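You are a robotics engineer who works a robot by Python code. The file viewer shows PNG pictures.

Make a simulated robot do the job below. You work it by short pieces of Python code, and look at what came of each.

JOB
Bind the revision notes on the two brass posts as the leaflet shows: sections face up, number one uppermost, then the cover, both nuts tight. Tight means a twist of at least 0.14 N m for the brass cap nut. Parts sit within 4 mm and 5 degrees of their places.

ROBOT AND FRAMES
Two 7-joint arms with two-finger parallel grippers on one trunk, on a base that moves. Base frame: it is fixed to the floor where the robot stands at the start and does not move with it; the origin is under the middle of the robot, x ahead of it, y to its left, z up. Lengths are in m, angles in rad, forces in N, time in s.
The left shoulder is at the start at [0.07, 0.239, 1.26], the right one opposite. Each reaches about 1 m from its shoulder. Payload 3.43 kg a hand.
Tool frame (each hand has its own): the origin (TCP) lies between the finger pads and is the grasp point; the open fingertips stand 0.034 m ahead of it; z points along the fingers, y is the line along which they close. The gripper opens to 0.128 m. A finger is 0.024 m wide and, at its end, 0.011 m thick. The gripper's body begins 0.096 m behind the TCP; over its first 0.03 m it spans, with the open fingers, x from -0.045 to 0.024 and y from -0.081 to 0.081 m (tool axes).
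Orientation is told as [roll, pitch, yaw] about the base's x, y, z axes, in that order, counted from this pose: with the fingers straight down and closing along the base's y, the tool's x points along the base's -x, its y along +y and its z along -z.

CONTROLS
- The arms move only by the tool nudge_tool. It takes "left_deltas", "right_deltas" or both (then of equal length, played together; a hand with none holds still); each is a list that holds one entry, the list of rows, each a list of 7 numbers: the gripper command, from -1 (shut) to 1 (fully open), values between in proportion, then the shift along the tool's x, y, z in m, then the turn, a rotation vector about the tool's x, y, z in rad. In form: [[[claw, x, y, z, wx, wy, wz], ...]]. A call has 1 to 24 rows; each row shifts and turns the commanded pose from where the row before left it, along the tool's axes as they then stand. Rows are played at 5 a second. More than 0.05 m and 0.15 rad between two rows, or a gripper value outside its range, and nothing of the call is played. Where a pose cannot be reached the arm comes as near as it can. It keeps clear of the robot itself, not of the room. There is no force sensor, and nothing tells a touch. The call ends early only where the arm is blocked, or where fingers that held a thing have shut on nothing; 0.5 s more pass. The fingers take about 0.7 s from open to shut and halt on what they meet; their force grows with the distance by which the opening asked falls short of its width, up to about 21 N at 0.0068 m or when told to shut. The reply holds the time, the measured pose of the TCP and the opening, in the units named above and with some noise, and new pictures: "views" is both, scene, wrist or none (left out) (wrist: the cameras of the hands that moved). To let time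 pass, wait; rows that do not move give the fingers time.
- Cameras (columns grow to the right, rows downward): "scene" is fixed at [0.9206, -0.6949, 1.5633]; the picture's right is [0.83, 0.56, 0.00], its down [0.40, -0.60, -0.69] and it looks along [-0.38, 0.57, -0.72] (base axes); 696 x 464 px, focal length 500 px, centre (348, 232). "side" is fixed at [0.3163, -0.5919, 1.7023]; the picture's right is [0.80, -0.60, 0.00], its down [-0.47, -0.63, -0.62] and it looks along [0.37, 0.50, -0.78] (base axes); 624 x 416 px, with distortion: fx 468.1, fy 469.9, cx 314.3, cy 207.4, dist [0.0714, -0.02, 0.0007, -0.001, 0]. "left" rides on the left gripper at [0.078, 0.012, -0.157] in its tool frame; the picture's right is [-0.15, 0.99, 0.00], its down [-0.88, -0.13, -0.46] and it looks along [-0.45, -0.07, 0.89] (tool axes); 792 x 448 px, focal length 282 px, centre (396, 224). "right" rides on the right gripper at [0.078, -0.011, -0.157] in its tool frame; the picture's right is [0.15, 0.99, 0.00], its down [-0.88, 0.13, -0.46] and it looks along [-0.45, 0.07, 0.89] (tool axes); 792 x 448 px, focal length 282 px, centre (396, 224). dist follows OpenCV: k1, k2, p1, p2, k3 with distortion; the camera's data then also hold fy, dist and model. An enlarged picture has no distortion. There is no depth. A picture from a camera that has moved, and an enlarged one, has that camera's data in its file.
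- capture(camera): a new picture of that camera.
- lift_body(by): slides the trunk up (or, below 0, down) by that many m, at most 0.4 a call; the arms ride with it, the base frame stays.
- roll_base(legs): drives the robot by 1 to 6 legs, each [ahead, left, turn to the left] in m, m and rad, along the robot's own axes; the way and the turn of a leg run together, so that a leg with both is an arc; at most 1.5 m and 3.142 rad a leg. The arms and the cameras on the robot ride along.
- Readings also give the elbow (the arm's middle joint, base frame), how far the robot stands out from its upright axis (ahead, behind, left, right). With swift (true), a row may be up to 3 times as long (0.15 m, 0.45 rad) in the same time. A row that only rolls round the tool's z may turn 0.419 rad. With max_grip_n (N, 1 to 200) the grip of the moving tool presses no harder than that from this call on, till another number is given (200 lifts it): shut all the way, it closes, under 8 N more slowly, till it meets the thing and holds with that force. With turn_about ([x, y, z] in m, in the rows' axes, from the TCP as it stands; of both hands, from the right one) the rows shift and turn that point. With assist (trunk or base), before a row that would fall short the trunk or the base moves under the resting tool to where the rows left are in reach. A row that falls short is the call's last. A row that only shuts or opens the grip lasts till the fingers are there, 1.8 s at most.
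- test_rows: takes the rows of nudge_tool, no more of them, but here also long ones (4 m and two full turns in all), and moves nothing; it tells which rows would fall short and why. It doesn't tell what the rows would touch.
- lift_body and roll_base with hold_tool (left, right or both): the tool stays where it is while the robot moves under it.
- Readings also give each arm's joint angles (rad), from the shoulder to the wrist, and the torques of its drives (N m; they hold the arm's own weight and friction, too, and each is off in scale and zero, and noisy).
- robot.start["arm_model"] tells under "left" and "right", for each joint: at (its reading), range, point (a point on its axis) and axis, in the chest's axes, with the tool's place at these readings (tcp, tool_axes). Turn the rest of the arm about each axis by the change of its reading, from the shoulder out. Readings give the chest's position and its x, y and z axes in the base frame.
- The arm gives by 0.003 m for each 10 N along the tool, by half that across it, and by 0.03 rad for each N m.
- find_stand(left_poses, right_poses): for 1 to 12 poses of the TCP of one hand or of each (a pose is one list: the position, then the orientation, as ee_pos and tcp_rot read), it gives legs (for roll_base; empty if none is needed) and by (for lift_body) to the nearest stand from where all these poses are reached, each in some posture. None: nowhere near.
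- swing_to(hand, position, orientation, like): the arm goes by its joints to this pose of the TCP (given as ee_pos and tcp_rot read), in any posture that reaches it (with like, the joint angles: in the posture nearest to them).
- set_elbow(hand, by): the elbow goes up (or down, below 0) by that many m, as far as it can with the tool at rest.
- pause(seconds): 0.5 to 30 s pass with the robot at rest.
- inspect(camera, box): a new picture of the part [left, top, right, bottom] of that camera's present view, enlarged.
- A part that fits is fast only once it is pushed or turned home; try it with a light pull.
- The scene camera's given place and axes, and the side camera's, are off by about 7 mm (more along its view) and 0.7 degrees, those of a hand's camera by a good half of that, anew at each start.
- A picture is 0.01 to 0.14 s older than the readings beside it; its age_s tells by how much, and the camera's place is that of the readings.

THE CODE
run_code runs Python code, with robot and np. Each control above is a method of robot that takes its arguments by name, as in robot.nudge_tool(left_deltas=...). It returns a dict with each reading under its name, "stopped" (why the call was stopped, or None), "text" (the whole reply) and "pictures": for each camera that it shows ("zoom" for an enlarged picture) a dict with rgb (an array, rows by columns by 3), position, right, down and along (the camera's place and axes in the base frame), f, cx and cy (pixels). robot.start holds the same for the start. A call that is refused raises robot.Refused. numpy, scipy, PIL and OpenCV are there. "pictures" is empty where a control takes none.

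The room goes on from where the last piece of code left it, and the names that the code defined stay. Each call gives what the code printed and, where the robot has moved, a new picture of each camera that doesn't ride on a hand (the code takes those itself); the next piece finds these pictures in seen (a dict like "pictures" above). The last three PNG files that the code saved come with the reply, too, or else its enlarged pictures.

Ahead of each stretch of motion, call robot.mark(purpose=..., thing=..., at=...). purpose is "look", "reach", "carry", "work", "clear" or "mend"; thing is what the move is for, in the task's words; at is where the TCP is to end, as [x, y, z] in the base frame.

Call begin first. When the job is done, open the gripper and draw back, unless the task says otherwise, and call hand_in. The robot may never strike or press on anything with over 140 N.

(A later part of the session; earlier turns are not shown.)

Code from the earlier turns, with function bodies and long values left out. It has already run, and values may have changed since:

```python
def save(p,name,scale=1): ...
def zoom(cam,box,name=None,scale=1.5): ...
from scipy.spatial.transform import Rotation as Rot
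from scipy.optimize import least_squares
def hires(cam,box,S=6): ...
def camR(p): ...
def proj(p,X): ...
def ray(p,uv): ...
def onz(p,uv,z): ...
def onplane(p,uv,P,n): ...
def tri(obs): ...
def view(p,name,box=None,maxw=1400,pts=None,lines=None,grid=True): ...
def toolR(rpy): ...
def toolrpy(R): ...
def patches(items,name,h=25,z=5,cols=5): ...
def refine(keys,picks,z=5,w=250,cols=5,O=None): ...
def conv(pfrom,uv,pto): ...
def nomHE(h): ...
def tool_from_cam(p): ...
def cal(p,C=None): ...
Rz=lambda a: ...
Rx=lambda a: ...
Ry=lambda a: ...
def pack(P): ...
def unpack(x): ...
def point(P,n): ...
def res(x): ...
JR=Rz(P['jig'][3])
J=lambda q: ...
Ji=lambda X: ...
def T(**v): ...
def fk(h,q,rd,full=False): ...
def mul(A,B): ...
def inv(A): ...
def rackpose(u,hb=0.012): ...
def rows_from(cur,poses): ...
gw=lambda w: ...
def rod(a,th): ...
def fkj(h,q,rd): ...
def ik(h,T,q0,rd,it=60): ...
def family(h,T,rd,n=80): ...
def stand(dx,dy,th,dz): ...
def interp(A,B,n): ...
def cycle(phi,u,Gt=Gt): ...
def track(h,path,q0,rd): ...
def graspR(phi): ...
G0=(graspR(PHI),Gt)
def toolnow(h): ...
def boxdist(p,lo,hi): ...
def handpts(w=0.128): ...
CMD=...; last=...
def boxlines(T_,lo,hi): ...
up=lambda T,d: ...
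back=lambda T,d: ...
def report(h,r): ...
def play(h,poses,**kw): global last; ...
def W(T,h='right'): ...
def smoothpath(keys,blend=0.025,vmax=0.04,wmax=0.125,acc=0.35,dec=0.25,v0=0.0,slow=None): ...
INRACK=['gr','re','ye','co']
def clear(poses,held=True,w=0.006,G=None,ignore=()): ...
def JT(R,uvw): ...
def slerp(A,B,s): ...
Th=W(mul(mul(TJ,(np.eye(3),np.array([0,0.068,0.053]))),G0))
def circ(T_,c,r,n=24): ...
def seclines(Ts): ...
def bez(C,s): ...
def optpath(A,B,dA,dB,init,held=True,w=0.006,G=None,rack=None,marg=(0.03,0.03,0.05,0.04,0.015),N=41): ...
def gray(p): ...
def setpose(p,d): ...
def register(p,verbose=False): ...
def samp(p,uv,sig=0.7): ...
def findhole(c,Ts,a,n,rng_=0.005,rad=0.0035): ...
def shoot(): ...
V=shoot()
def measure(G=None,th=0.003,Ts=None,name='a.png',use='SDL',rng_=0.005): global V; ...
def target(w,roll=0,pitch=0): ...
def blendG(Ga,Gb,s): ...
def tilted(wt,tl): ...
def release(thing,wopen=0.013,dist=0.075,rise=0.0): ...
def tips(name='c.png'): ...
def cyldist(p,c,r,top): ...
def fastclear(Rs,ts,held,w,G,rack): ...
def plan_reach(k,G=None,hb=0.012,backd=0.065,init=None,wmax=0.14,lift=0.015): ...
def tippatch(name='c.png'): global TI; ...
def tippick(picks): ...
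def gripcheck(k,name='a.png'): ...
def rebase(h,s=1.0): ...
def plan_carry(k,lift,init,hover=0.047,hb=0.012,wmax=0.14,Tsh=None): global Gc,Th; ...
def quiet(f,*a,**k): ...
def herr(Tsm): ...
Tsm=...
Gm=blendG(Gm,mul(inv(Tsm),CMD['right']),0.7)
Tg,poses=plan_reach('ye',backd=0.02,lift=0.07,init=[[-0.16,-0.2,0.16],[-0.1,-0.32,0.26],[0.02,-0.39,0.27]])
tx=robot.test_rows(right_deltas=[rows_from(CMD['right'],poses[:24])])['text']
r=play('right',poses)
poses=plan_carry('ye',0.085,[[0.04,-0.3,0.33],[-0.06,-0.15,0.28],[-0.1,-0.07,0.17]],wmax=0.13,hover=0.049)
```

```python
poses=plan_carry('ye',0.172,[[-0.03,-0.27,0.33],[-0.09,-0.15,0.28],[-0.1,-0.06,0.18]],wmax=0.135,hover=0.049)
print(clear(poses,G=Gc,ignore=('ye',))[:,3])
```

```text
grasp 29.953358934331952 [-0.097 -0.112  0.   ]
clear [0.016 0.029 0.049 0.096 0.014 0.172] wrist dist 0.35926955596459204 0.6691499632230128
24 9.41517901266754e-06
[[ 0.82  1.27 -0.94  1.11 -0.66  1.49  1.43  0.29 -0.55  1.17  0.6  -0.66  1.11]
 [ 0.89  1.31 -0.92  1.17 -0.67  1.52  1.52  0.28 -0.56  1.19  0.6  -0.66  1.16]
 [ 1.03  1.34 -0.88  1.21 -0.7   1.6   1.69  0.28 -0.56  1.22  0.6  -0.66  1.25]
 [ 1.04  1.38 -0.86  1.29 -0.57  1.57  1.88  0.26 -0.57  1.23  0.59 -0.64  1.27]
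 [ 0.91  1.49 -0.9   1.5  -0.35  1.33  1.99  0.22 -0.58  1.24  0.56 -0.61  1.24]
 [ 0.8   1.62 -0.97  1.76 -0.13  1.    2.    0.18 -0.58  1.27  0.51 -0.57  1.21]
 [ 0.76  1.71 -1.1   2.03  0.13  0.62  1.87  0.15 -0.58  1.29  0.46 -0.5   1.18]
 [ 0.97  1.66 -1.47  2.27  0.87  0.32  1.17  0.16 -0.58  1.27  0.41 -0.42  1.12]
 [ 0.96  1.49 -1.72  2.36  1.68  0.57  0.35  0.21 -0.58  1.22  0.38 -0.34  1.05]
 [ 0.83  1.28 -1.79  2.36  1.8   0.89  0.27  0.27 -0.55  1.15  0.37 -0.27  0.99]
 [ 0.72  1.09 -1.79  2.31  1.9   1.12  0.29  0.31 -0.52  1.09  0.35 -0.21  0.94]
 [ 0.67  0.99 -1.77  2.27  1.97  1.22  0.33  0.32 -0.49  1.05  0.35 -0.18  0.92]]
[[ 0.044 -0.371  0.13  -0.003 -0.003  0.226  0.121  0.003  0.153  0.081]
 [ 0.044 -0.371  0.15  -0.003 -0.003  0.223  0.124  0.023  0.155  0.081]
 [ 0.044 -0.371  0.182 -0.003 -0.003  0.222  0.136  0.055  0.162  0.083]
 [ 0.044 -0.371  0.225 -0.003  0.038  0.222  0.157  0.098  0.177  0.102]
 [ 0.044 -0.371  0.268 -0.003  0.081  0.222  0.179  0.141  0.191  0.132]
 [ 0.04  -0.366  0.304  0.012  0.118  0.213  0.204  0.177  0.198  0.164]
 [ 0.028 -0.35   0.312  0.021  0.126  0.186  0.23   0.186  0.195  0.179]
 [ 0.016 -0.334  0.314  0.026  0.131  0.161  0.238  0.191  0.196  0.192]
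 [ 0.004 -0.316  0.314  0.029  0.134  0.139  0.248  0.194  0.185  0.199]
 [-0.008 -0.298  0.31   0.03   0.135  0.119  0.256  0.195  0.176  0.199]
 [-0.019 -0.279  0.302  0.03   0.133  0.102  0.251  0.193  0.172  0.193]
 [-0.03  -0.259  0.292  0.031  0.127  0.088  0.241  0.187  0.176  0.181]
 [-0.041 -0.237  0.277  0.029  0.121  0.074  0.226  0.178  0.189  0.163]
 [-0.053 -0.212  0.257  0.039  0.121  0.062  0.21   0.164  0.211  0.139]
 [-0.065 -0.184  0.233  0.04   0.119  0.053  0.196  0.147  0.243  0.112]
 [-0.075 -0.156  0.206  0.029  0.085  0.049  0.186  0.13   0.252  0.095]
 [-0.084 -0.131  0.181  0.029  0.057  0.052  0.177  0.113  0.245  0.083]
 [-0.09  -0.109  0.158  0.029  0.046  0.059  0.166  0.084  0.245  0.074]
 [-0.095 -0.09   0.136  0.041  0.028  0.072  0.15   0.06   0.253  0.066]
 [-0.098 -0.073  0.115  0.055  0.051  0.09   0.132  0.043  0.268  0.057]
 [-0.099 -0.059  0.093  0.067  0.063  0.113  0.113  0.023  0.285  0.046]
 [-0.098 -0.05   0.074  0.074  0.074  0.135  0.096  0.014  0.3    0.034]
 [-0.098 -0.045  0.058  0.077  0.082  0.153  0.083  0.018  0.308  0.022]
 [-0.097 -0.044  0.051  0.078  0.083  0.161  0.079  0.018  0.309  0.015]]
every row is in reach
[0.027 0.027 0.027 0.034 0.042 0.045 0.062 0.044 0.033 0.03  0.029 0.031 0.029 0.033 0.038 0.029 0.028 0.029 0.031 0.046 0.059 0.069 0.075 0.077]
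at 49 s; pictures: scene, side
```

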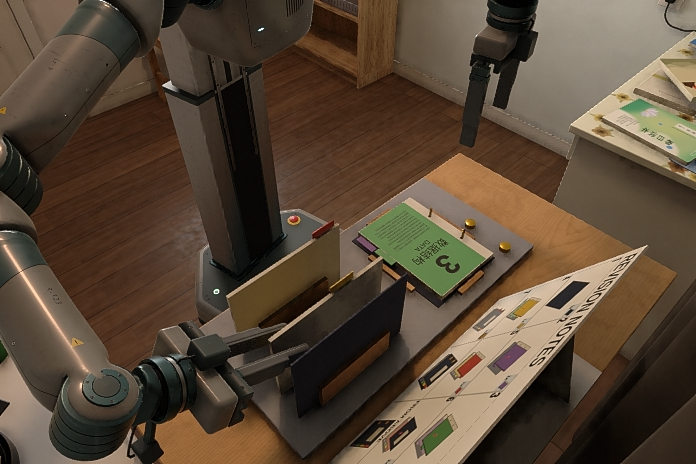

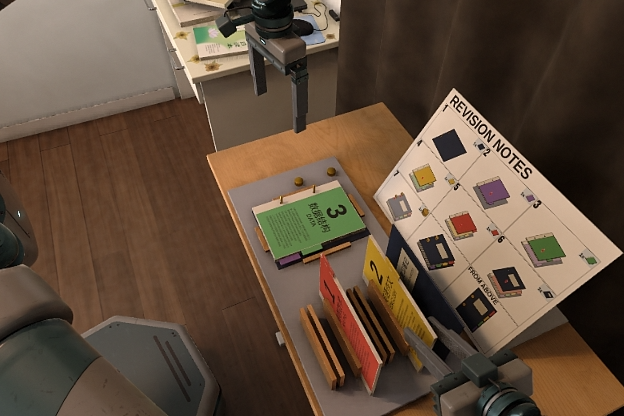

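```python
def bendang(Rs,ts,sh):
    wr=ts-0.236*Rs[:,:,2]; d=wr-sh; L=np.linalg.norm(d,axis=1)[:,None]; d=d/L
    a=(0.43**2-0.336**2+L**2)/(2*L); rr=np.sqrt(np.maximum(0.43**2-a**2,1e-6)); ref=np.array([0.1,-1,0.0]); p=ref-d*(d@ref)[:,None]; p/=np.linalg.norm(p,axis=1)[:,None]
    f=wr-(sh+a*d+rr*p); f/=np.linalg.norm(f,axis=1)[:,None]
    return np.arccos(np.clip((f*Rs[:,:,2]).sum(1),-1,1))
BEND=0.75
def optpath(A,B,dA,dB,init,held=True,w=0.006,G=None,rack=None,marg=(0.03,0.03,0.05,0.04,0.015,0.06),N=41):
    G=G0 if G is None else G; rack=INRACK if rack is None else rack
    s=np.linspace(0,1,N); rv=Rot.from_matrix(A[0].T@B[0]).as_rotvec(); m=len(init)
    sh=fkj('right',last['right_joint angles'],last)[2][1]
    def build(x,s=s):
        Cp=np.vstack([A[1],A[1]+dA,x[:3*m].reshape(m,3),B[1]-dB,B[1]]); Cr=np.vstack([0*rv,0*rv,x[3*m:].reshape(m,3),rv,rv])
        return A[0]@Rot.from_rotvec(bez(Cr,s)).as_matrix(),bez(Cp,s)
    c0=fastclear(np.array([A[0],B[0]]),np.array([A[1],B[1]]),held,w,G,rack)
    need=np.minimum(np.array(marg)[None],np.minimum(c0[0][None]+0.12*s[:,None],c0[1][None]+0.12*(1-s[:,None])))
    def f(x):
        Rs,ts=build(x); wr=ts-0.236*Rs[:,:,2]; dw=np.linalg.norm(wr-sh,axis=1); Rr=Rot.from_matrix(Rs)
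        c=fastclear(Rs,ts,held,w,G,rack)
        return np.r_[np.diff(ts,axis=0).ravel(),0.3*(Rr[:-1].inv()*Rr[1:]).as_rotvec().ravel(),4*np.diff(ts,2,axis=0).ravel(),3*np.maximum(need-c,0).ravel(),3*np.maximum(0.36-dw,0),3*np.maximum(dw-0.75,0),0.3*np.maximum(BEND-bendang(Rs,ts,sh),0)]
    x0=np.r_[np.array([J(p) for p in init]).ravel(),np.array([rv*(i+1)/(m+1) for i in range(m)]).ravel()]
    x=least_squares(f,x0,max_nfev=60,x_scale=0.05).x
    Rs,ts=build(x); wr=ts-0.236*Rs[:,:,2]; dw=np.linalg.norm(wr-sh,axis=1)
    print('clear',fastclear(Rs,ts,held,w,G,rack)[3:-3].min(0),'wrist dist',dw.min(),dw.max(),'bend',bendang(Rs,ts,sh).min())
    return list(zip(Rs,ts))
poses=plan_carry('ye',0.15,[[-0.03,-0.29,0.36],[-0.09,-0.15,0.28],[-0.1,-0.06,0.18]],wmax=0.135,hover=0.049)
print(clear(poses,G=Gc,ignore=('ye',))[:,3])
```

```text
grasp 29.953358934331952 [-0.097 -0.112  0.   ]
clear [0.001 0.03  0.048 0.096 0.014 0.145] wrist dist 0.3589294526894078 0.6690552705815651 bend 0.7415903805618498
23 7.180059353765078e-06
[[ 0.82  1.27 -0.94  1.11 -0.66  1.49  1.43  0.29 -0.55  1.17  0.6  -0.66  1.11]
 [ 0.9   1.31 -0.92  1.17 -0.67  1.52  1.53  0.28 -0.56  1.19  0.6  -0.66  1.17]
 [ 1.04  1.34 -0.87  1.21 -0.7   1.61  1.7   0.28 -0.56  1.22  0.6  -0.66  1.25]
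 [ 0.94  1.44 -0.86  1.37 -0.43  1.44  1.82  0.24 -0.57  1.23  0.57 -0.64  1.25]
 [ 0.78  1.58 -0.92  1.6  -0.1   1.16  1.77  0.19 -0.58  1.26  0.53 -0.61  1.21]
 [ 0.7   1.69 -1.06  1.86  0.29  0.89  1.53  0.16 -0.58  1.29  0.47 -0.55  1.17]
 [ 0.72  1.71 -1.28  2.12  0.77  0.68  1.1   0.15 -0.58  1.29  0.42 -0.47  1.12]
 [ 0.73  1.57 -1.47  2.31  1.4   0.67  0.47  0.18 -0.58  1.24  0.38 -0.38  1.06]
 [ 0.65  1.36 -1.53  2.37  1.75  0.83  0.17  0.24 -0.56  1.17  0.37 -0.3   1.01]
 [ 0.58  1.17 -1.55  2.35  1.89  0.99  0.15  0.27 -0.53  1.1   0.36 -0.23  0.97]
 [ 0.51  1.03 -1.55  2.3   1.96  1.09  0.23  0.28 -0.5   1.05  0.35 -0.19  0.93]
 [ 0.48  0.98 -1.55  2.25  1.96  1.12  0.29  0.29 -0.49  1.03  0.35 -0.18  0.91]]
[[ 0.044 -0.371  0.13  -0.003 -0.003  0.226  0.121  0.004  0.153  0.081]
 [ 0.044 -0.371  0.151 -0.003 -0.003  0.223  0.125  0.024  0.155  0.081]
 [ 0.044 -0.371  0.185 -0.003 -0.002  0.222  0.137  0.058  0.163  0.084]
 [ 0.044 -0.371  0.229 -0.003  0.042  0.222  0.159  0.102  0.179  0.104]
 [ 0.044 -0.371  0.273 -0.003  0.086  0.222  0.181  0.146  0.192  0.136]
 [ 0.034 -0.357  0.297  0.005  0.111  0.197  0.21   0.17   0.19   0.165]
 [ 0.022 -0.343  0.309  0.018  0.123  0.172  0.232  0.183  0.182  0.192]
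 [ 0.009 -0.328  0.315  0.028  0.133  0.151  0.245  0.193  0.167  0.211]
 [-0.003 -0.312  0.316  0.034  0.139  0.133  0.256  0.199  0.154  0.219]
 [-0.016 -0.295  0.313  0.036  0.141  0.118  0.259  0.201  0.146  0.217]
 [-0.029 -0.277  0.304  0.034  0.139  0.105  0.257  0.196  0.147  0.204]
 [-0.042 -0.256  0.29   0.031  0.12   0.095  0.249  0.174  0.16   0.183]
 [-0.055 -0.232  0.27   0.033  0.101  0.086  0.236  0.152  0.188  0.156]
 [-0.066 -0.204  0.246  0.031  0.095  0.077  0.218  0.132  0.225  0.129]
 [-0.075 -0.173  0.218  0.03   0.082  0.063  0.199  0.118  0.224  0.108]
 [-0.081 -0.143  0.192  0.028  0.055  0.049  0.181  0.108  0.232  0.092]
 [-0.085 -0.117  0.168  0.03   0.042  0.051  0.166  0.086  0.245  0.079]
 [-0.088 -0.095  0.146  0.033  0.03   0.066  0.15   0.065  0.261  0.069]
 [-0.091 -0.076  0.123  0.05   0.047  0.085  0.132  0.046  0.277  0.059]
 [-0.093 -0.061  0.099  0.064  0.064  0.11   0.112  0.03   0.293  0.047]
 [-0.096 -0.05   0.077  0.072  0.074  0.134  0.096  0.014  0.304  0.034]
 [-0.097 -0.045  0.059  0.077  0.082  0.153  0.083  0.017  0.309  0.022]
 [-0.097 -0.044  0.051  0.078  0.083  0.161  0.079  0.018  0.309  0.015]]
every row is in reach
[0.027 0.027 0.027 0.036 0.042 0.047 0.056 0.045 0.039 0.036 0.034 0.031 0.029 0.03  0.03  0.028 0.027 0.027 0.039 0.054 0.067 0.074 0.077]
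at 49 s; pictures: scene, side
```

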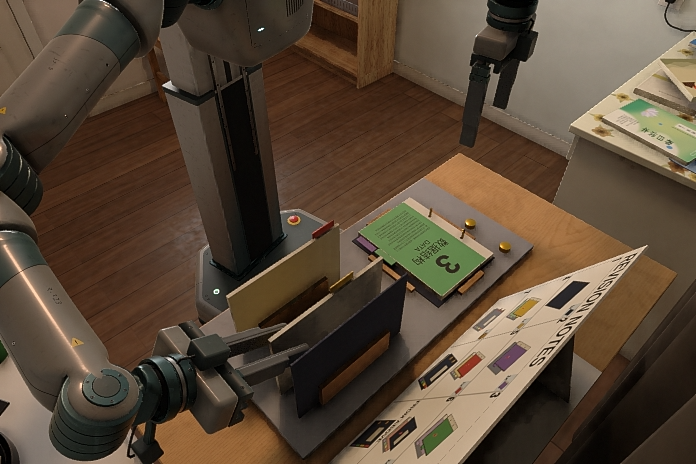

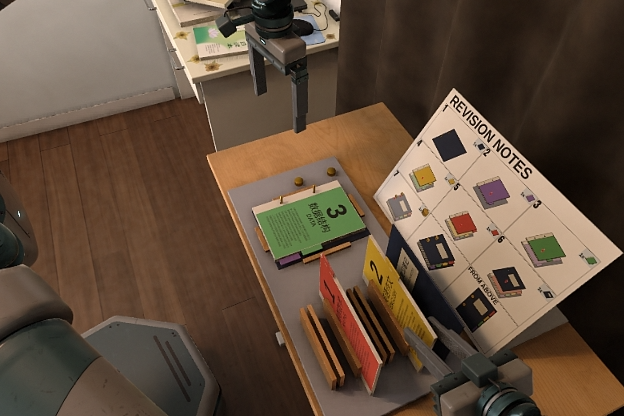

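```python
r=play('right',[(*CMD['right'],-1)])
assert r['right_width']>0.003
robot.mark(purpose='carry',thing='section two (yellow)',at=up(Th,-0.0125)[1].round(4).tolist())
r=play('right',poses); INRACK.remove('ye')
assert r['stopped'] is None
Tsm=measure(Gc); e=herr(Tsm)
if e<5:
    Gm=mul(inv(Tsm),CMD['right'])
    r=play('right',[(*mul(target(w),Gm),-1) for w in (0.044,0.0415)])
    Tsm=measure(Gc,name='b.png'); e=herr(Tsm)
```

```text
t 49.1 stopped None w 0.0056 dpos mm(jig) [ 0.4 -1.1 -0.5] drot mrad [0.  5.3 0.5]
  q [0.812, 1.274, -0.939, 1.121, -0.654, 1.482, 1.417] tau [15.33, 18.31, 8.65, -0.8, 0.94, -0.03, 0.01] elbow [0.2834, -0.554, 1.1683] chest [0.0957, 0.0853, 1.2618]
t 54.4 stopped None w 0.0056 dpos mm(jig) [-2.8 -0.6  0.3] drot mrad [1.  0.3 7.5]
  q [0.483, 0.991, -1.562, 2.267, 1.948, 1.126, 0.286] tau [11.56, 13.61, 6.24, 7.1, -1.24, 0.34, -0.04] elbow [0.2798, -0.4923, 1.0284] chest [0.0964, 0.0873, 1.2607]
register n 8 d [0.999 1.992 0.607 0.803 0.07  2.184] rms 0.08
hole [-43.525  66.348  51.515] [0.16 0.13 0.05]
hole [36.596 66.861 51.613] [0.12 0.07 0.06]
err mm [[-2.91, -1.15], [-2.99, -0.82]]
t 55.1 stopped None w 0.0056 dpos mm(jig) [-2.2  0.1 -0.1] drot mrad [-1.   2.6  3.9]
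  q [0.482, 0.979, -1.559, 2.246, 1.953, 1.126, 0.291] tau [10.5, 11.85, 6.0, 6.09, -1.26, 0.62, -0.02] elbow [0.285, -0.4903, 1.0237] chest [0.0965, 0.0873, 1.2607]
register n 7 d [0.931 1.82  0.493 0.487 0.086 2.296] rms 0.11
hole [-38.634  67.442  44.272] [0.14 0.04 0.11]
hole [41.465 67.316 43.932] [0.12 0.08 0.1 ]
err mm [[1.95, -0.06], [1.87, -0.36]]
at 55 s; pictures: scene, side, a.png, b.png
```

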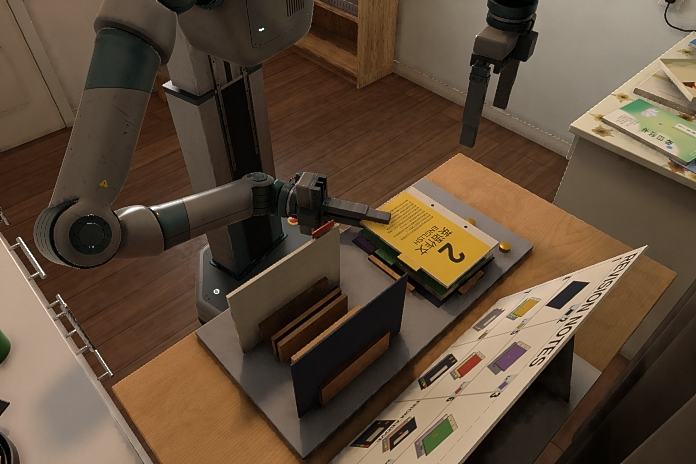

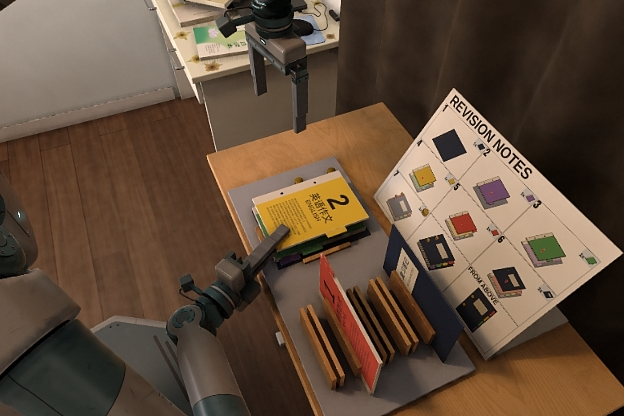

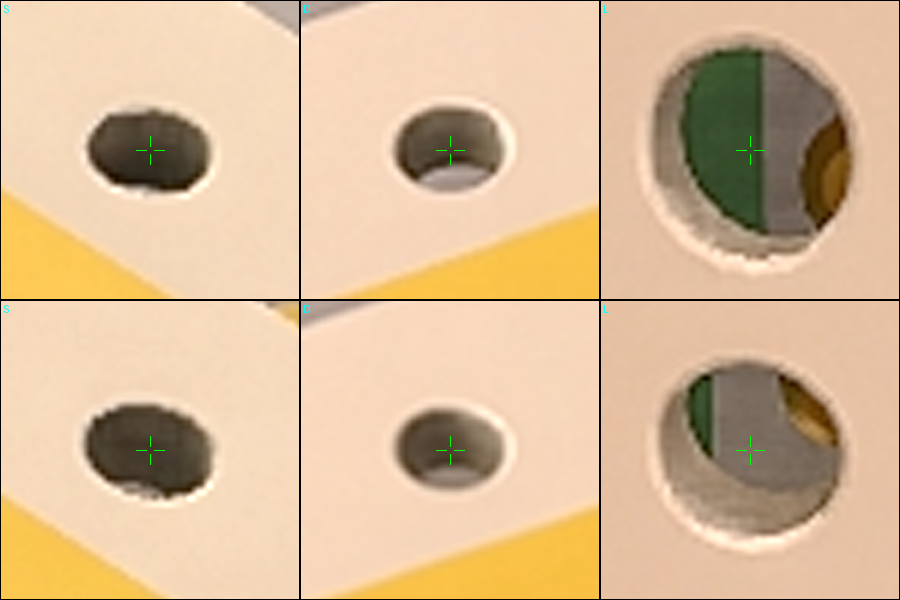

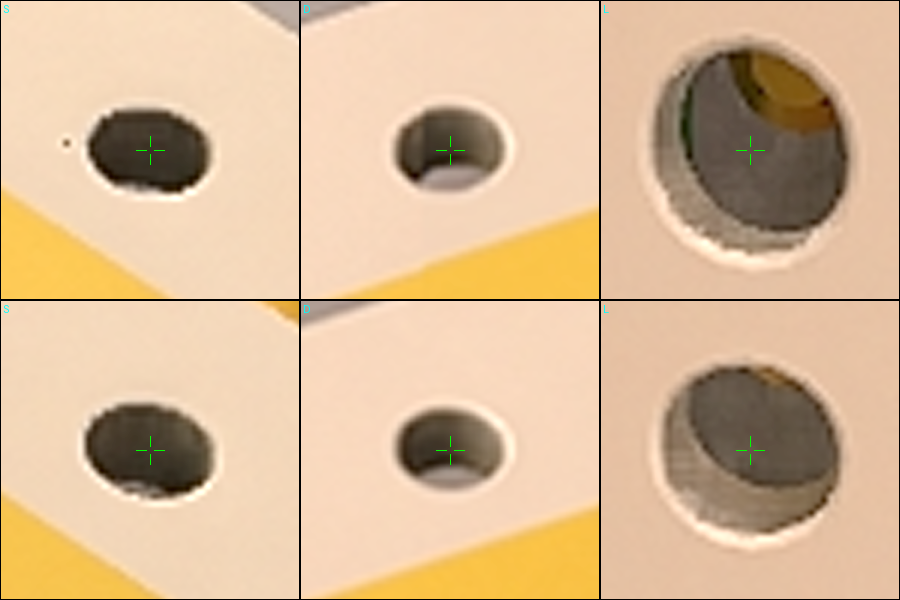

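```python
Gm=blendG(Gm,mul(inv(Tsm),CMD['right']),0.85)
r=play('right',[(*mul(target(w),Gm),-1) for w in (0.0408,0.0398,0.038,0.0362,0.035)])
Tsm=measure(Gc); e=herr(Tsm)
```

```text
t 56.6 stopped None w 0.0056 dpos mm(jig) [-1.8 -0.9 -1.5] drot mrad [-0.1 -1.4  0.7]
  q [0.49, 0.972, -1.587, 2.225, 1.93, 1.14, 0.312] tau [10.29, 12.09, 6.16, 6.65, -1.2, 0.61, -0.11] elbow [0.2851, -0.4869, 1.0238] chest [0.0965, 0.0873, 1.2602]
register n 7 d [ 1.019  2.132  0.609  1.035 -0.097  2.109] rms 0.09
hole [-40.221  66.821  37.309] [0.11 0.08 0.07]
hole [39.878 66.704 37.581] [0.08 0.1  0.07]
err mm [[0.39, -0.68], [0.31, -0.98]]
at 57 s; pictures: scene, side, a.png
```

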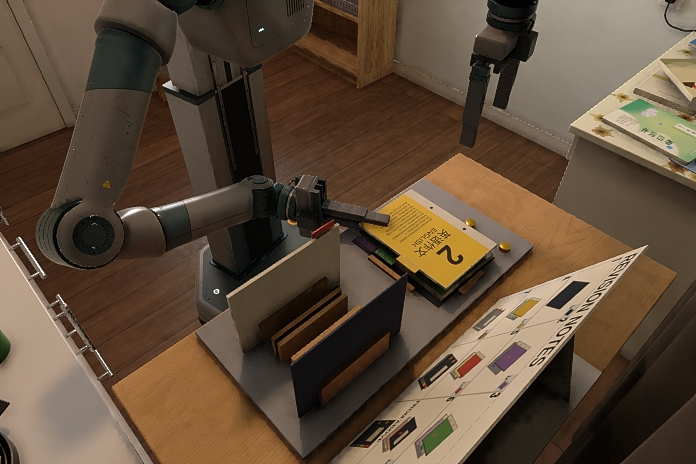

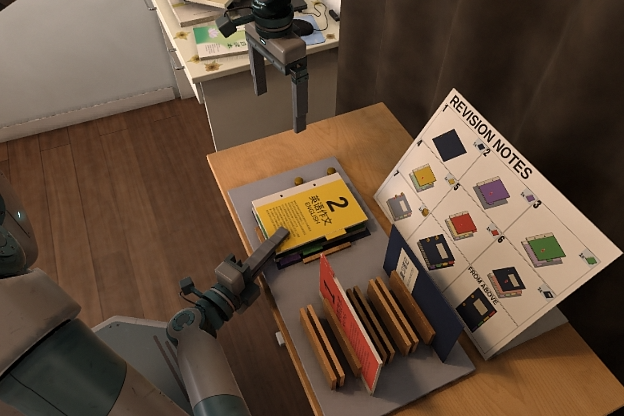

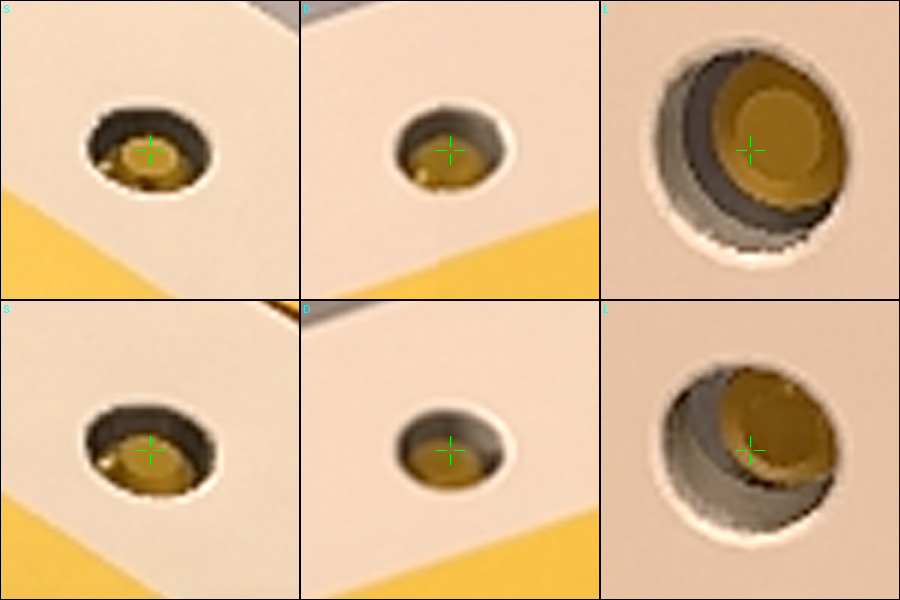

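```python
Gm=blendG(Gm,mul(inv(Tsm),CMD['right']),0.7)
r=play('right',[(*mul(tilted(0.0347+(0.0365-0.0347)*s,0.072*s),Gm),-1) for s in (0.15,0.45,0.78,1)])
assert r['stopped'] is None
Tq=measure(Ts=tilted(0.0365,0.072)); e=herr(Tq)
assert e<1.6 and Ji(Tq[1])[2]<0.029
r=release('section two (yellow)',dist=0.075)
Tq=measure(Ts=target(0.015))
view(V['S'],'b.png',maxw=1050); tippatch('c.png')
```

```text
t 58.0 stopped None w 0.0056 dpos mm(jig) [-0.9 -0.5  0.7] drot mrad [ 14.5 -20.7   4.8]
  q [0.51, 0.988, -1.583, 2.264, 2.011, 1.119, 0.269] tau [8.41, 12.28, 3.96, 4.49, -0.18, 0.16, -0.08] elbow [0.2905, -0.4923, 1.0305] chest [0.0962, 0.0875, 1.2603]
register n 7 d [ 1.215  1.95   0.576  0.69  -0.369  1.84 ] rms 0.2
hole [-39.684  68.222  36.708] [0.03 0.03 0.01]
hole [41.067 68.137 32.44 ] [0.28 0.53 0.35]
err mm [[1.14, 0.62], [0.95, 0.35]]
Traceback (most recent call last):
  File "code50", line 6, in <module>
    assert e<1.6 and Ji(Tq[1])[2]<0.029
           ^^^^^^^^^^^^^^^^^^^^^^^^^^^^
AssertionError
at 58 s; pictures: scene, side, a.png
```

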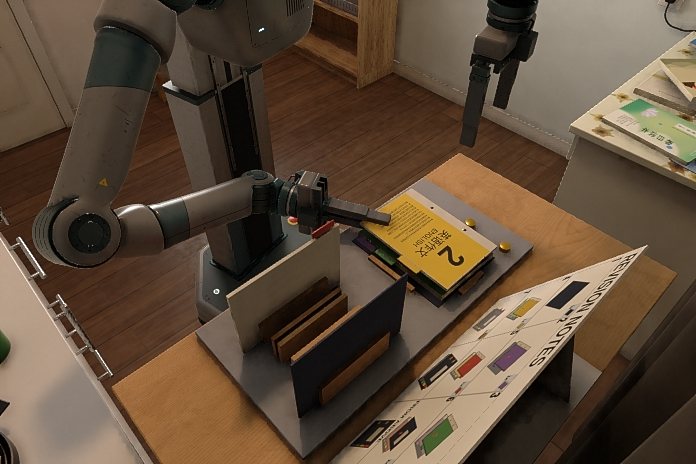

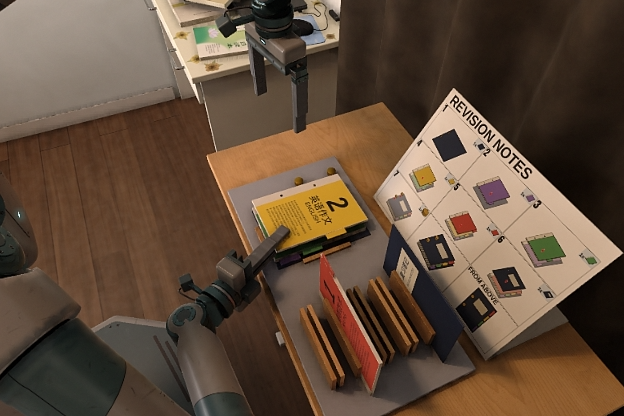

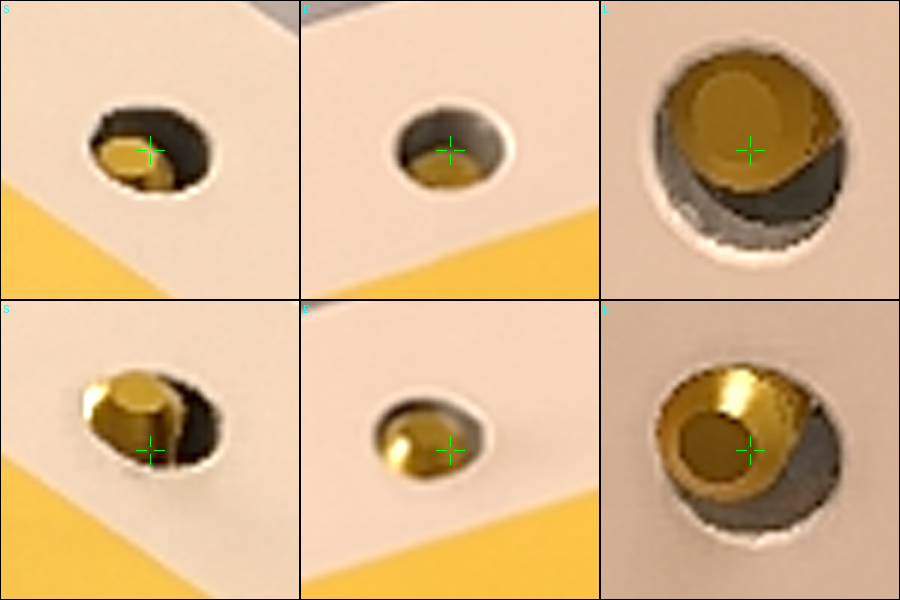

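```python
T0=CMD['right']; d=JR@np.array([-0.0013,-0.0006,0])
r=play('right',[(T0[0],T0[1]+d*s,-1) for s in (0.6,1)])
Tq=measure(Ts=tilted(0.0375,0.072)); e=herr(Tq)
```

```text
t 58.7 stopped None w 0.0056 dpos mm(jig) [-1.2 -1.8 -0.9] drot mrad [-0.2 -1.5  6.8]
  q [0.515, 0.995, -1.585, 2.274, 2.042, 1.115, 0.25] tau [9.82, 12.47, 5.99, 6.35, -1.46, 0.9, -0.09] elbow [0.2859, -0.4924, 1.0329] chest [0.0967, 0.0875, 1.2602]
register n 7 d [ 0.664  1.451  0.454 -0.355  0.735  2.455] rms 0.15
hole [-40.707  67.15   31.277] [0.16 0.1  0.08]
hole [39.343 67.483 26.332] [0.11 0.06 0.16]
err mm [[-0.24, -0.46], [-0.47, -0.31]]
at 59 s; pictures: scene, side, a.png
```

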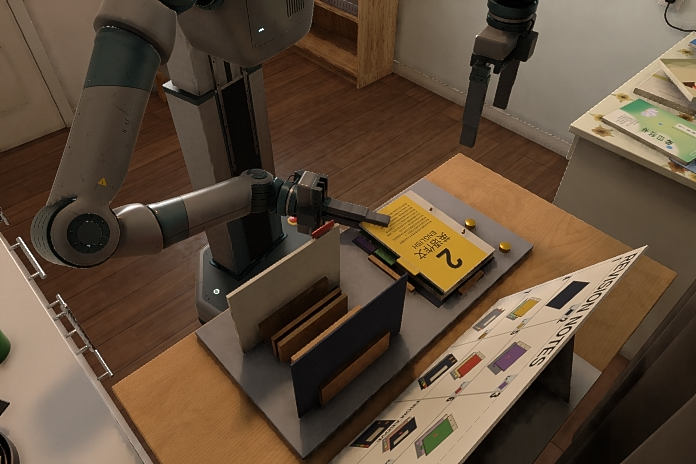

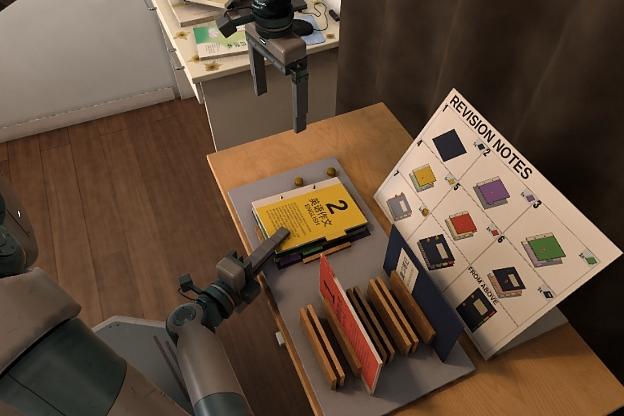

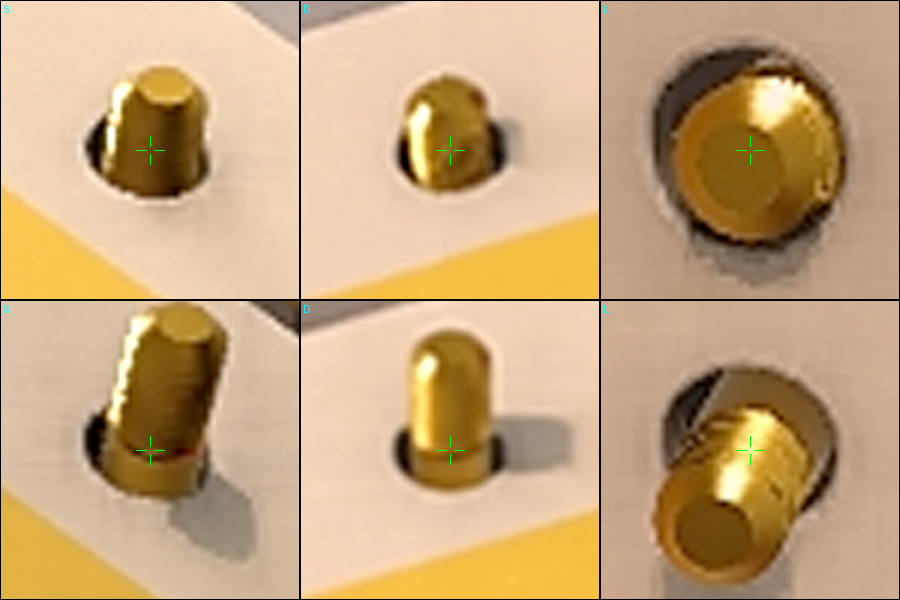

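```python
r=release('section two (yellow)',dist=0.075)
Tq=measure(Ts=target(0.015))
view(V['S'],'b.png',maxw=1050); tippatch('c.png')
rebase('right',0.5)
Tg,poses=plan_reach('re',backd=0.02,lift=0.07,init=[[-0.16,-0.2,0.14],[-0.13,-0.3,0.23],[-0.07,-0.38,0.26]])
poses=[(p[0],p[1],gw(0.013) if i<2 else p[2]) for i,p in enumerate(poses)]
tx=robot.test_rows(right_deltas=[rows_from(CMD['right'],poses[:24])])['text']; print(tx)
```

```text
t 61.1 stopped None w 0.0125 dpos mm(jig) [-1.6 -0.5 -0.3] drot mrad [ 1.6 -0.5  2.8]
  q [0.374, 1.079, -1.627, 2.363, 1.869, 1.182, 0.272] tau [6.7, 13.73, 3.15, 6.59, -0.96, 0.45, -0.02] elbow [0.2456, -0.512, 1.0442] chest [0.096, 0.0872, 1.2602]
register n 7 d [ 0.83   1.394  0.497 -0.413  0.379  2.266] rms 0.17
hole [-41.289  68.227  18.266] [0.16 0.11 0.11]
hole [38.858 67.007 18.347] [0.14 0.06 0.19]
reading-camera [-0.7 -0.1 -0.8] mean-cmd [-1.2 -0.4  0.1]
clear [0.028 0.044 0.224 0.269 0.02  0.081] wrist dist 0.3612352362080976 0.6126471942955432 bend 0.8753109814100678
22 9.186206844362095e-06
[[ 0.39  1.11 -1.63  2.36  1.85  1.16  0.29  0.24 -0.52  1.06  0.28 -0.21  0.92]
 [ 0.44  1.27 -1.64  2.35  1.69  1.    0.34  0.23 -0.55  1.12  0.29 -0.27  0.94]
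 [ 0.52  1.46 -1.63  2.31  1.41  0.83  0.51  0.2  -0.57  1.19  0.31 -0.34  0.97]
 [ 0.6   1.62 -1.58  2.23  1.02  0.73  0.81  0.17 -0.58  1.25  0.33 -0.41  1.01]
 [ 0.64  1.75 -1.46  2.11  0.59  0.78  1.15  0.14 -0.58  1.3   0.36 -0.49  1.06]
 [ 0.65  1.79 -1.3   1.95  0.26  0.94  1.36  0.13 -0.58  1.32  0.4  -0.55  1.11]
 [ 0.65  1.77 -1.15  1.77 -0.    1.11  1.44  0.14 -0.58  1.31  0.44 -0.6   1.15]
 [ 0.68  1.69 -1.02  1.6  -0.25  1.27  1.45  0.16 -0.58  1.29  0.47 -0.64  1.18]
 [ 0.7   1.61 -0.94  1.48 -0.43  1.38  1.41  0.18 -0.58  1.27  0.5  -0.65  1.19]
 [ 0.66  1.57 -0.99  1.48 -0.44  1.32  1.34  0.19 -0.58  1.25  0.51 -0.64  1.15]
 [ 0.63  1.54 -1.02  1.46 -0.44  1.27  1.29  0.2  -0.58  1.24  0.51 -0.64  1.11]]
[[-0.163 -0.087  0.046  0.112  0.113  0.224  0.297  0.015  0.267]
 [-0.161 -0.099  0.058  0.101  0.098  0.224  0.295  0.026  0.247]
 [-0.159 -0.117  0.073  0.086  0.078  0.224  0.293  0.042  0.22 ]
 [-0.156 -0.135  0.088  0.072  0.058  0.227  0.292  0.054  0.196]
 [-0.152 -0.155  0.104  0.06   0.045  0.231  0.292  0.058  0.176]
 [-0.148 -0.176  0.12   0.052  0.044  0.239  0.293  0.066  0.162]
 [-0.144 -0.198  0.139  0.047  0.049  0.249  0.296  0.076  0.157]
 [-0.139 -0.222  0.158  0.042  0.056  0.263  0.3    0.097  0.161]
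 [-0.134 -0.246  0.177  0.036  0.059  0.273  0.306  0.121  0.155]
 [-0.127 -0.27   0.195  0.035  0.076  0.284  0.311  0.121  0.132]
 [-0.118 -0.293  0.209  0.037  0.106  0.298  0.314  0.128  0.106]
 [-0.108 -0.314  0.218  0.035  0.124  0.314  0.309  0.141  0.089]
 [-0.097 -0.334  0.224  0.034  0.133  0.331  0.3    0.157  0.082]
 [-0.084 -0.352  0.226  0.034  0.139  0.35   0.291  0.171  0.082]
 [-0.073 -0.367  0.225  0.035  0.139  0.368  0.282  0.183  0.088]
 [-0.062 -0.379  0.22   0.035  0.135  0.386  0.272  0.19   0.095]
 [-0.053 -0.388  0.209  0.034  0.126  0.401  0.259  0.185  0.099]
 [-0.052 -0.385  0.187  0.029  0.104  0.405  0.247  0.163  0.093]
 [-0.052 -0.38   0.164  0.029  0.081  0.403  0.235  0.14   0.089]
 [-0.052 -0.375  0.143  0.029  0.059  0.402  0.225  0.118  0.088]
 [-0.052 -0.372  0.128  0.029  0.044  0.402  0.217  0.104  0.089]
 [-0.052 -0.371  0.123  0.029  0.039  0.402  0.215  0.099  0.09 ]]
every row is in reach
at 61 s; pictures: scene, side, a.png, b.png, c.png
```

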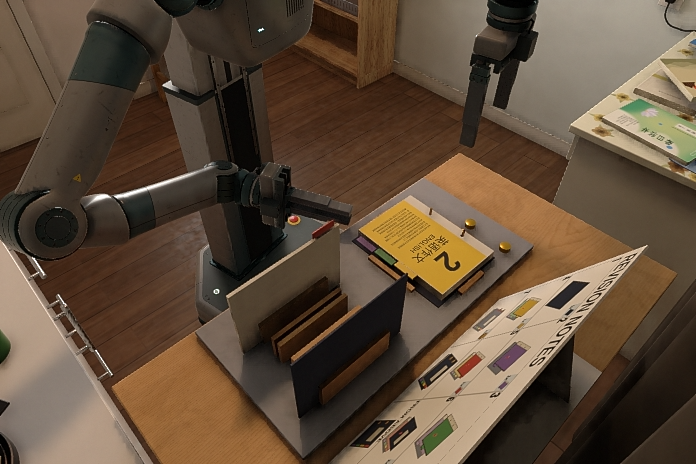

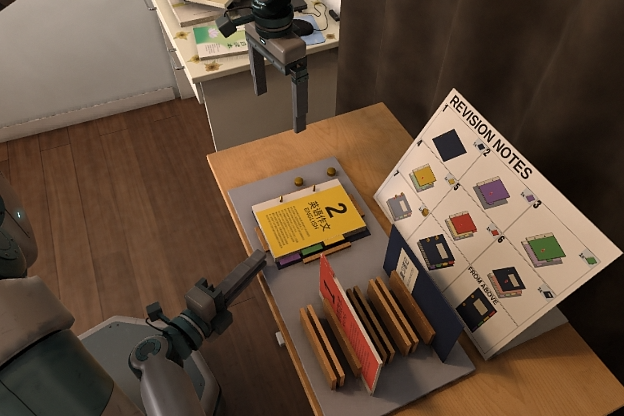

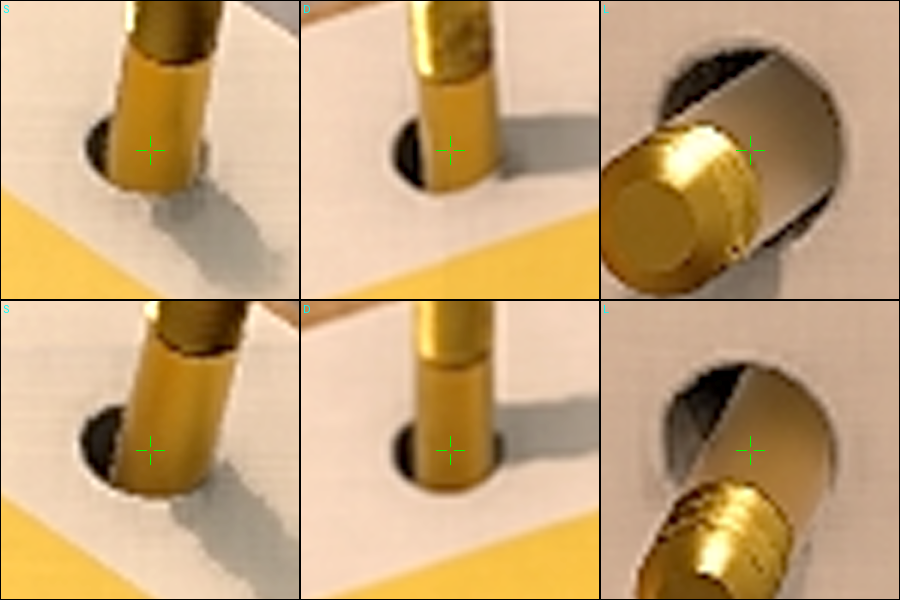

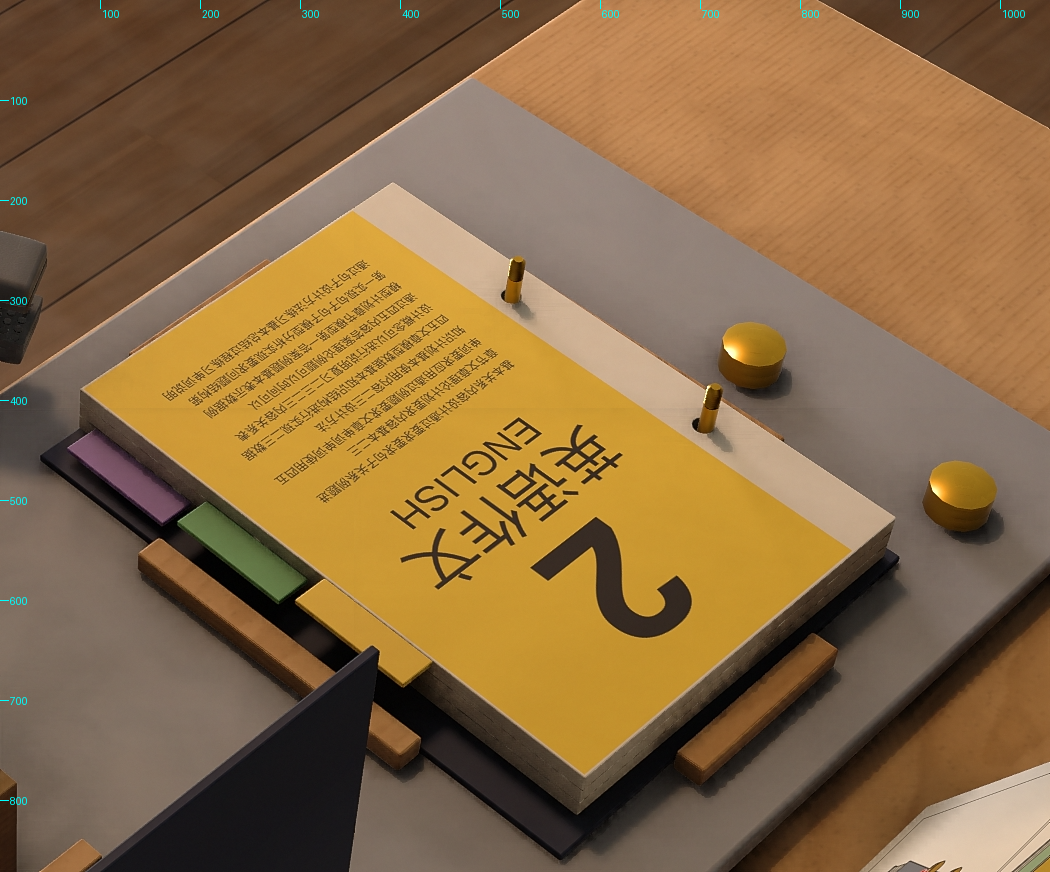

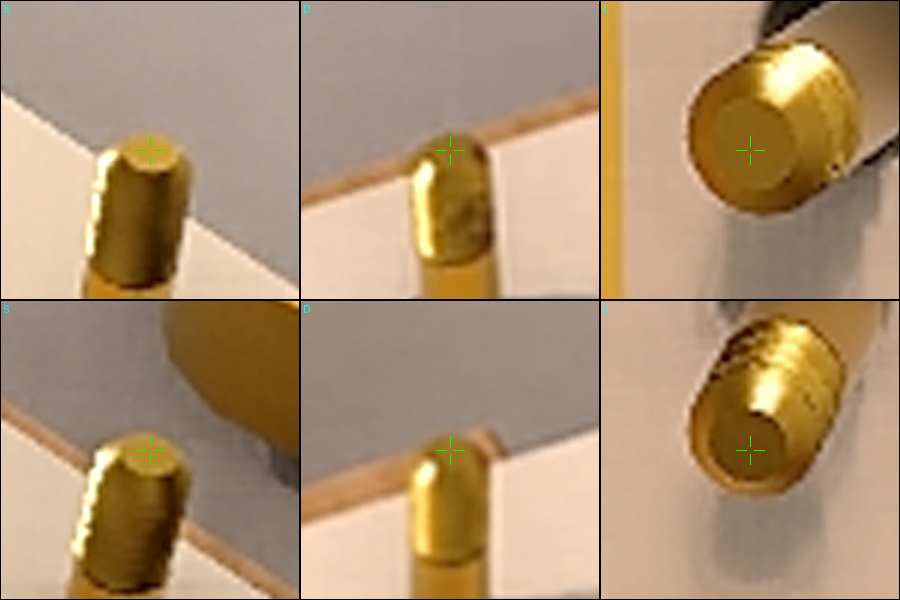

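```python
robot.mark(purpose='reach',thing='section one (red)',at=Tg[1].round(4).tolist())
r=play('right',poses); gripcheck('re')
rebase('right',0.3)
RHO=0.07
poses=plan_carry('re',0.085,[[-0.07,-0.3,0.26],[-0.11,-0.18,0.22],[-0.11,-0.07,0.15]],wmax=0.125,Tsh=target(0.049,roll=RHO))
```

```text
t 66.0 stopped None w 0.0335 dpos mm(jig) [ 0.4 -2.1 -0.6] drot mrad [-0.2 -0.5  1.8]
  q [0.576, 1.543, -0.974, 1.478, -0.438, 1.262, 1.276] tau [8.64, 23.46, 8.72, -1.49, 0.83, 0.32, -0.12] elbow [0.1988, -0.5787, 1.2399] chest [0.095, 0.086, 1.2598]
reading-camera [-0.8 -1.3 -0.5] mean-cmd [ 0.8 -1.5 -0.4]
grasp 29.994951688547687 [-0.097 -0.112  0.   ]
clear [0.067 0.024 0.069 0.096 0.021 0.103] wrist dist 0.3630664903543032 0.6002071354580844 bend 0.7473840301709733
22 9.221746397736629e-06
[[ 0.59  1.54 -0.96  1.47 -0.45  1.27  1.3   0.2  -0.58  1.24  0.51 -0.64  1.11]
 [ 0.64  1.59 -0.92  1.52 -0.45  1.31  1.4   0.19 -0.58  1.26  0.51 -0.64  1.17]
 [ 0.63  1.65 -0.94  1.61 -0.3   1.23  1.49  0.17 -0.58  1.28  0.49 -0.62  1.18]
 [ 0.59  1.68 -1.03  1.73 -0.08  1.06  1.49  0.16 -0.58  1.28  0.47 -0.59  1.14]
 [ 0.57  1.69 -1.13  1.87  0.17  0.9   1.42  0.16 -0.58  1.29  0.44 -0.55  1.1 ]
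 [ 0.56  1.67 -1.25  2.02  0.48  0.74  1.25  0.16 -0.58  1.27  0.41 -0.49  1.07]
 [ 0.56  1.6  -1.35  2.17  0.92  0.63  0.91  0.18 -0.58  1.25  0.39 -0.43  1.03]
 [ 0.51  1.47 -1.4   2.28  1.41  0.65  0.5   0.2  -0.57  1.2   0.37 -0.35  1.  ]
 [ 0.46  1.31 -1.41  2.34  1.77  0.78  0.22  0.23 -0.56  1.13  0.35 -0.29  0.98]
 [ 0.42  1.13 -1.41  2.35  1.98  0.95  0.11  0.25 -0.52  1.07  0.35 -0.22  0.96]
 [ 0.4   1.01 -1.4   2.32  2.05  1.04  0.12  0.26 -0.5   1.03  0.35 -0.18  0.94]]
[[-0.052 -0.371  0.13   0.099 -0.003  0.226  0.216  0.004  0.09   0.081]
 [-0.052 -0.371  0.151  0.108 -0.003  0.223  0.218  0.024  0.093  0.081]
 [-0.052 -0.371  0.185  0.12  -0.002  0.222  0.226  0.058  0.102  0.084]
 [-0.054 -0.365  0.216  0.128  0.029  0.214  0.239  0.088  0.113  0.092]
 [-0.058 -0.35   0.216  0.128  0.029  0.198  0.242  0.089  0.107  0.088]
 [-0.062 -0.334  0.213  0.124  0.028  0.179  0.243  0.088  0.103  0.09 ]
 [-0.066 -0.317  0.209  0.123  0.027  0.16   0.243  0.087  0.104  0.095]
 [-0.071 -0.299  0.203  0.12   0.026  0.141  0.24   0.086  0.111  0.096]
 [-0.076 -0.28   0.197  0.119  0.025  0.122  0.237  0.085  0.124  0.095]
 [-0.081 -0.26   0.19   0.116  0.026  0.103  0.232  0.084  0.143  0.089]
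 [-0.086 -0.238  0.182  0.113  0.042  0.087  0.225  0.083  0.167  0.079]
 [-0.091 -0.215  0.173  0.108  0.056  0.076  0.216  0.082  0.177  0.065]
 [-0.096 -0.192  0.162  0.099  0.04   0.07   0.205  0.08   0.177  0.054]
 [-0.1   -0.169  0.151  0.088  0.031  0.07   0.193  0.078  0.184  0.051]
 [-0.103 -0.146  0.14   0.077  0.036  0.076  0.179  0.069  0.197  0.048]
 [-0.104 -0.125  0.128  0.069  0.025  0.087  0.163  0.056  0.215  0.045]
 [-0.105 -0.105  0.116  0.066  0.029  0.1    0.146  0.047  0.236  0.042]
 [-0.104 -0.086  0.104  0.069  0.045  0.113  0.129  0.043  0.259  0.037]
 [-0.102 -0.068  0.091  0.072  0.062  0.127  0.111  0.03   0.283  0.033]
 [-0.1   -0.054  0.078  0.076  0.072  0.14   0.097  0.021  0.302  0.028]
 [-0.098 -0.046  0.066  0.078  0.081  0.152  0.086  0.018  0.312  0.02 ]
 [-0.098 -0.044  0.059  0.078  0.083  0.159  0.081  0.019  0.313  0.014]]
every row is in reach
at 66 s; pictures: scene, side, a.png
```

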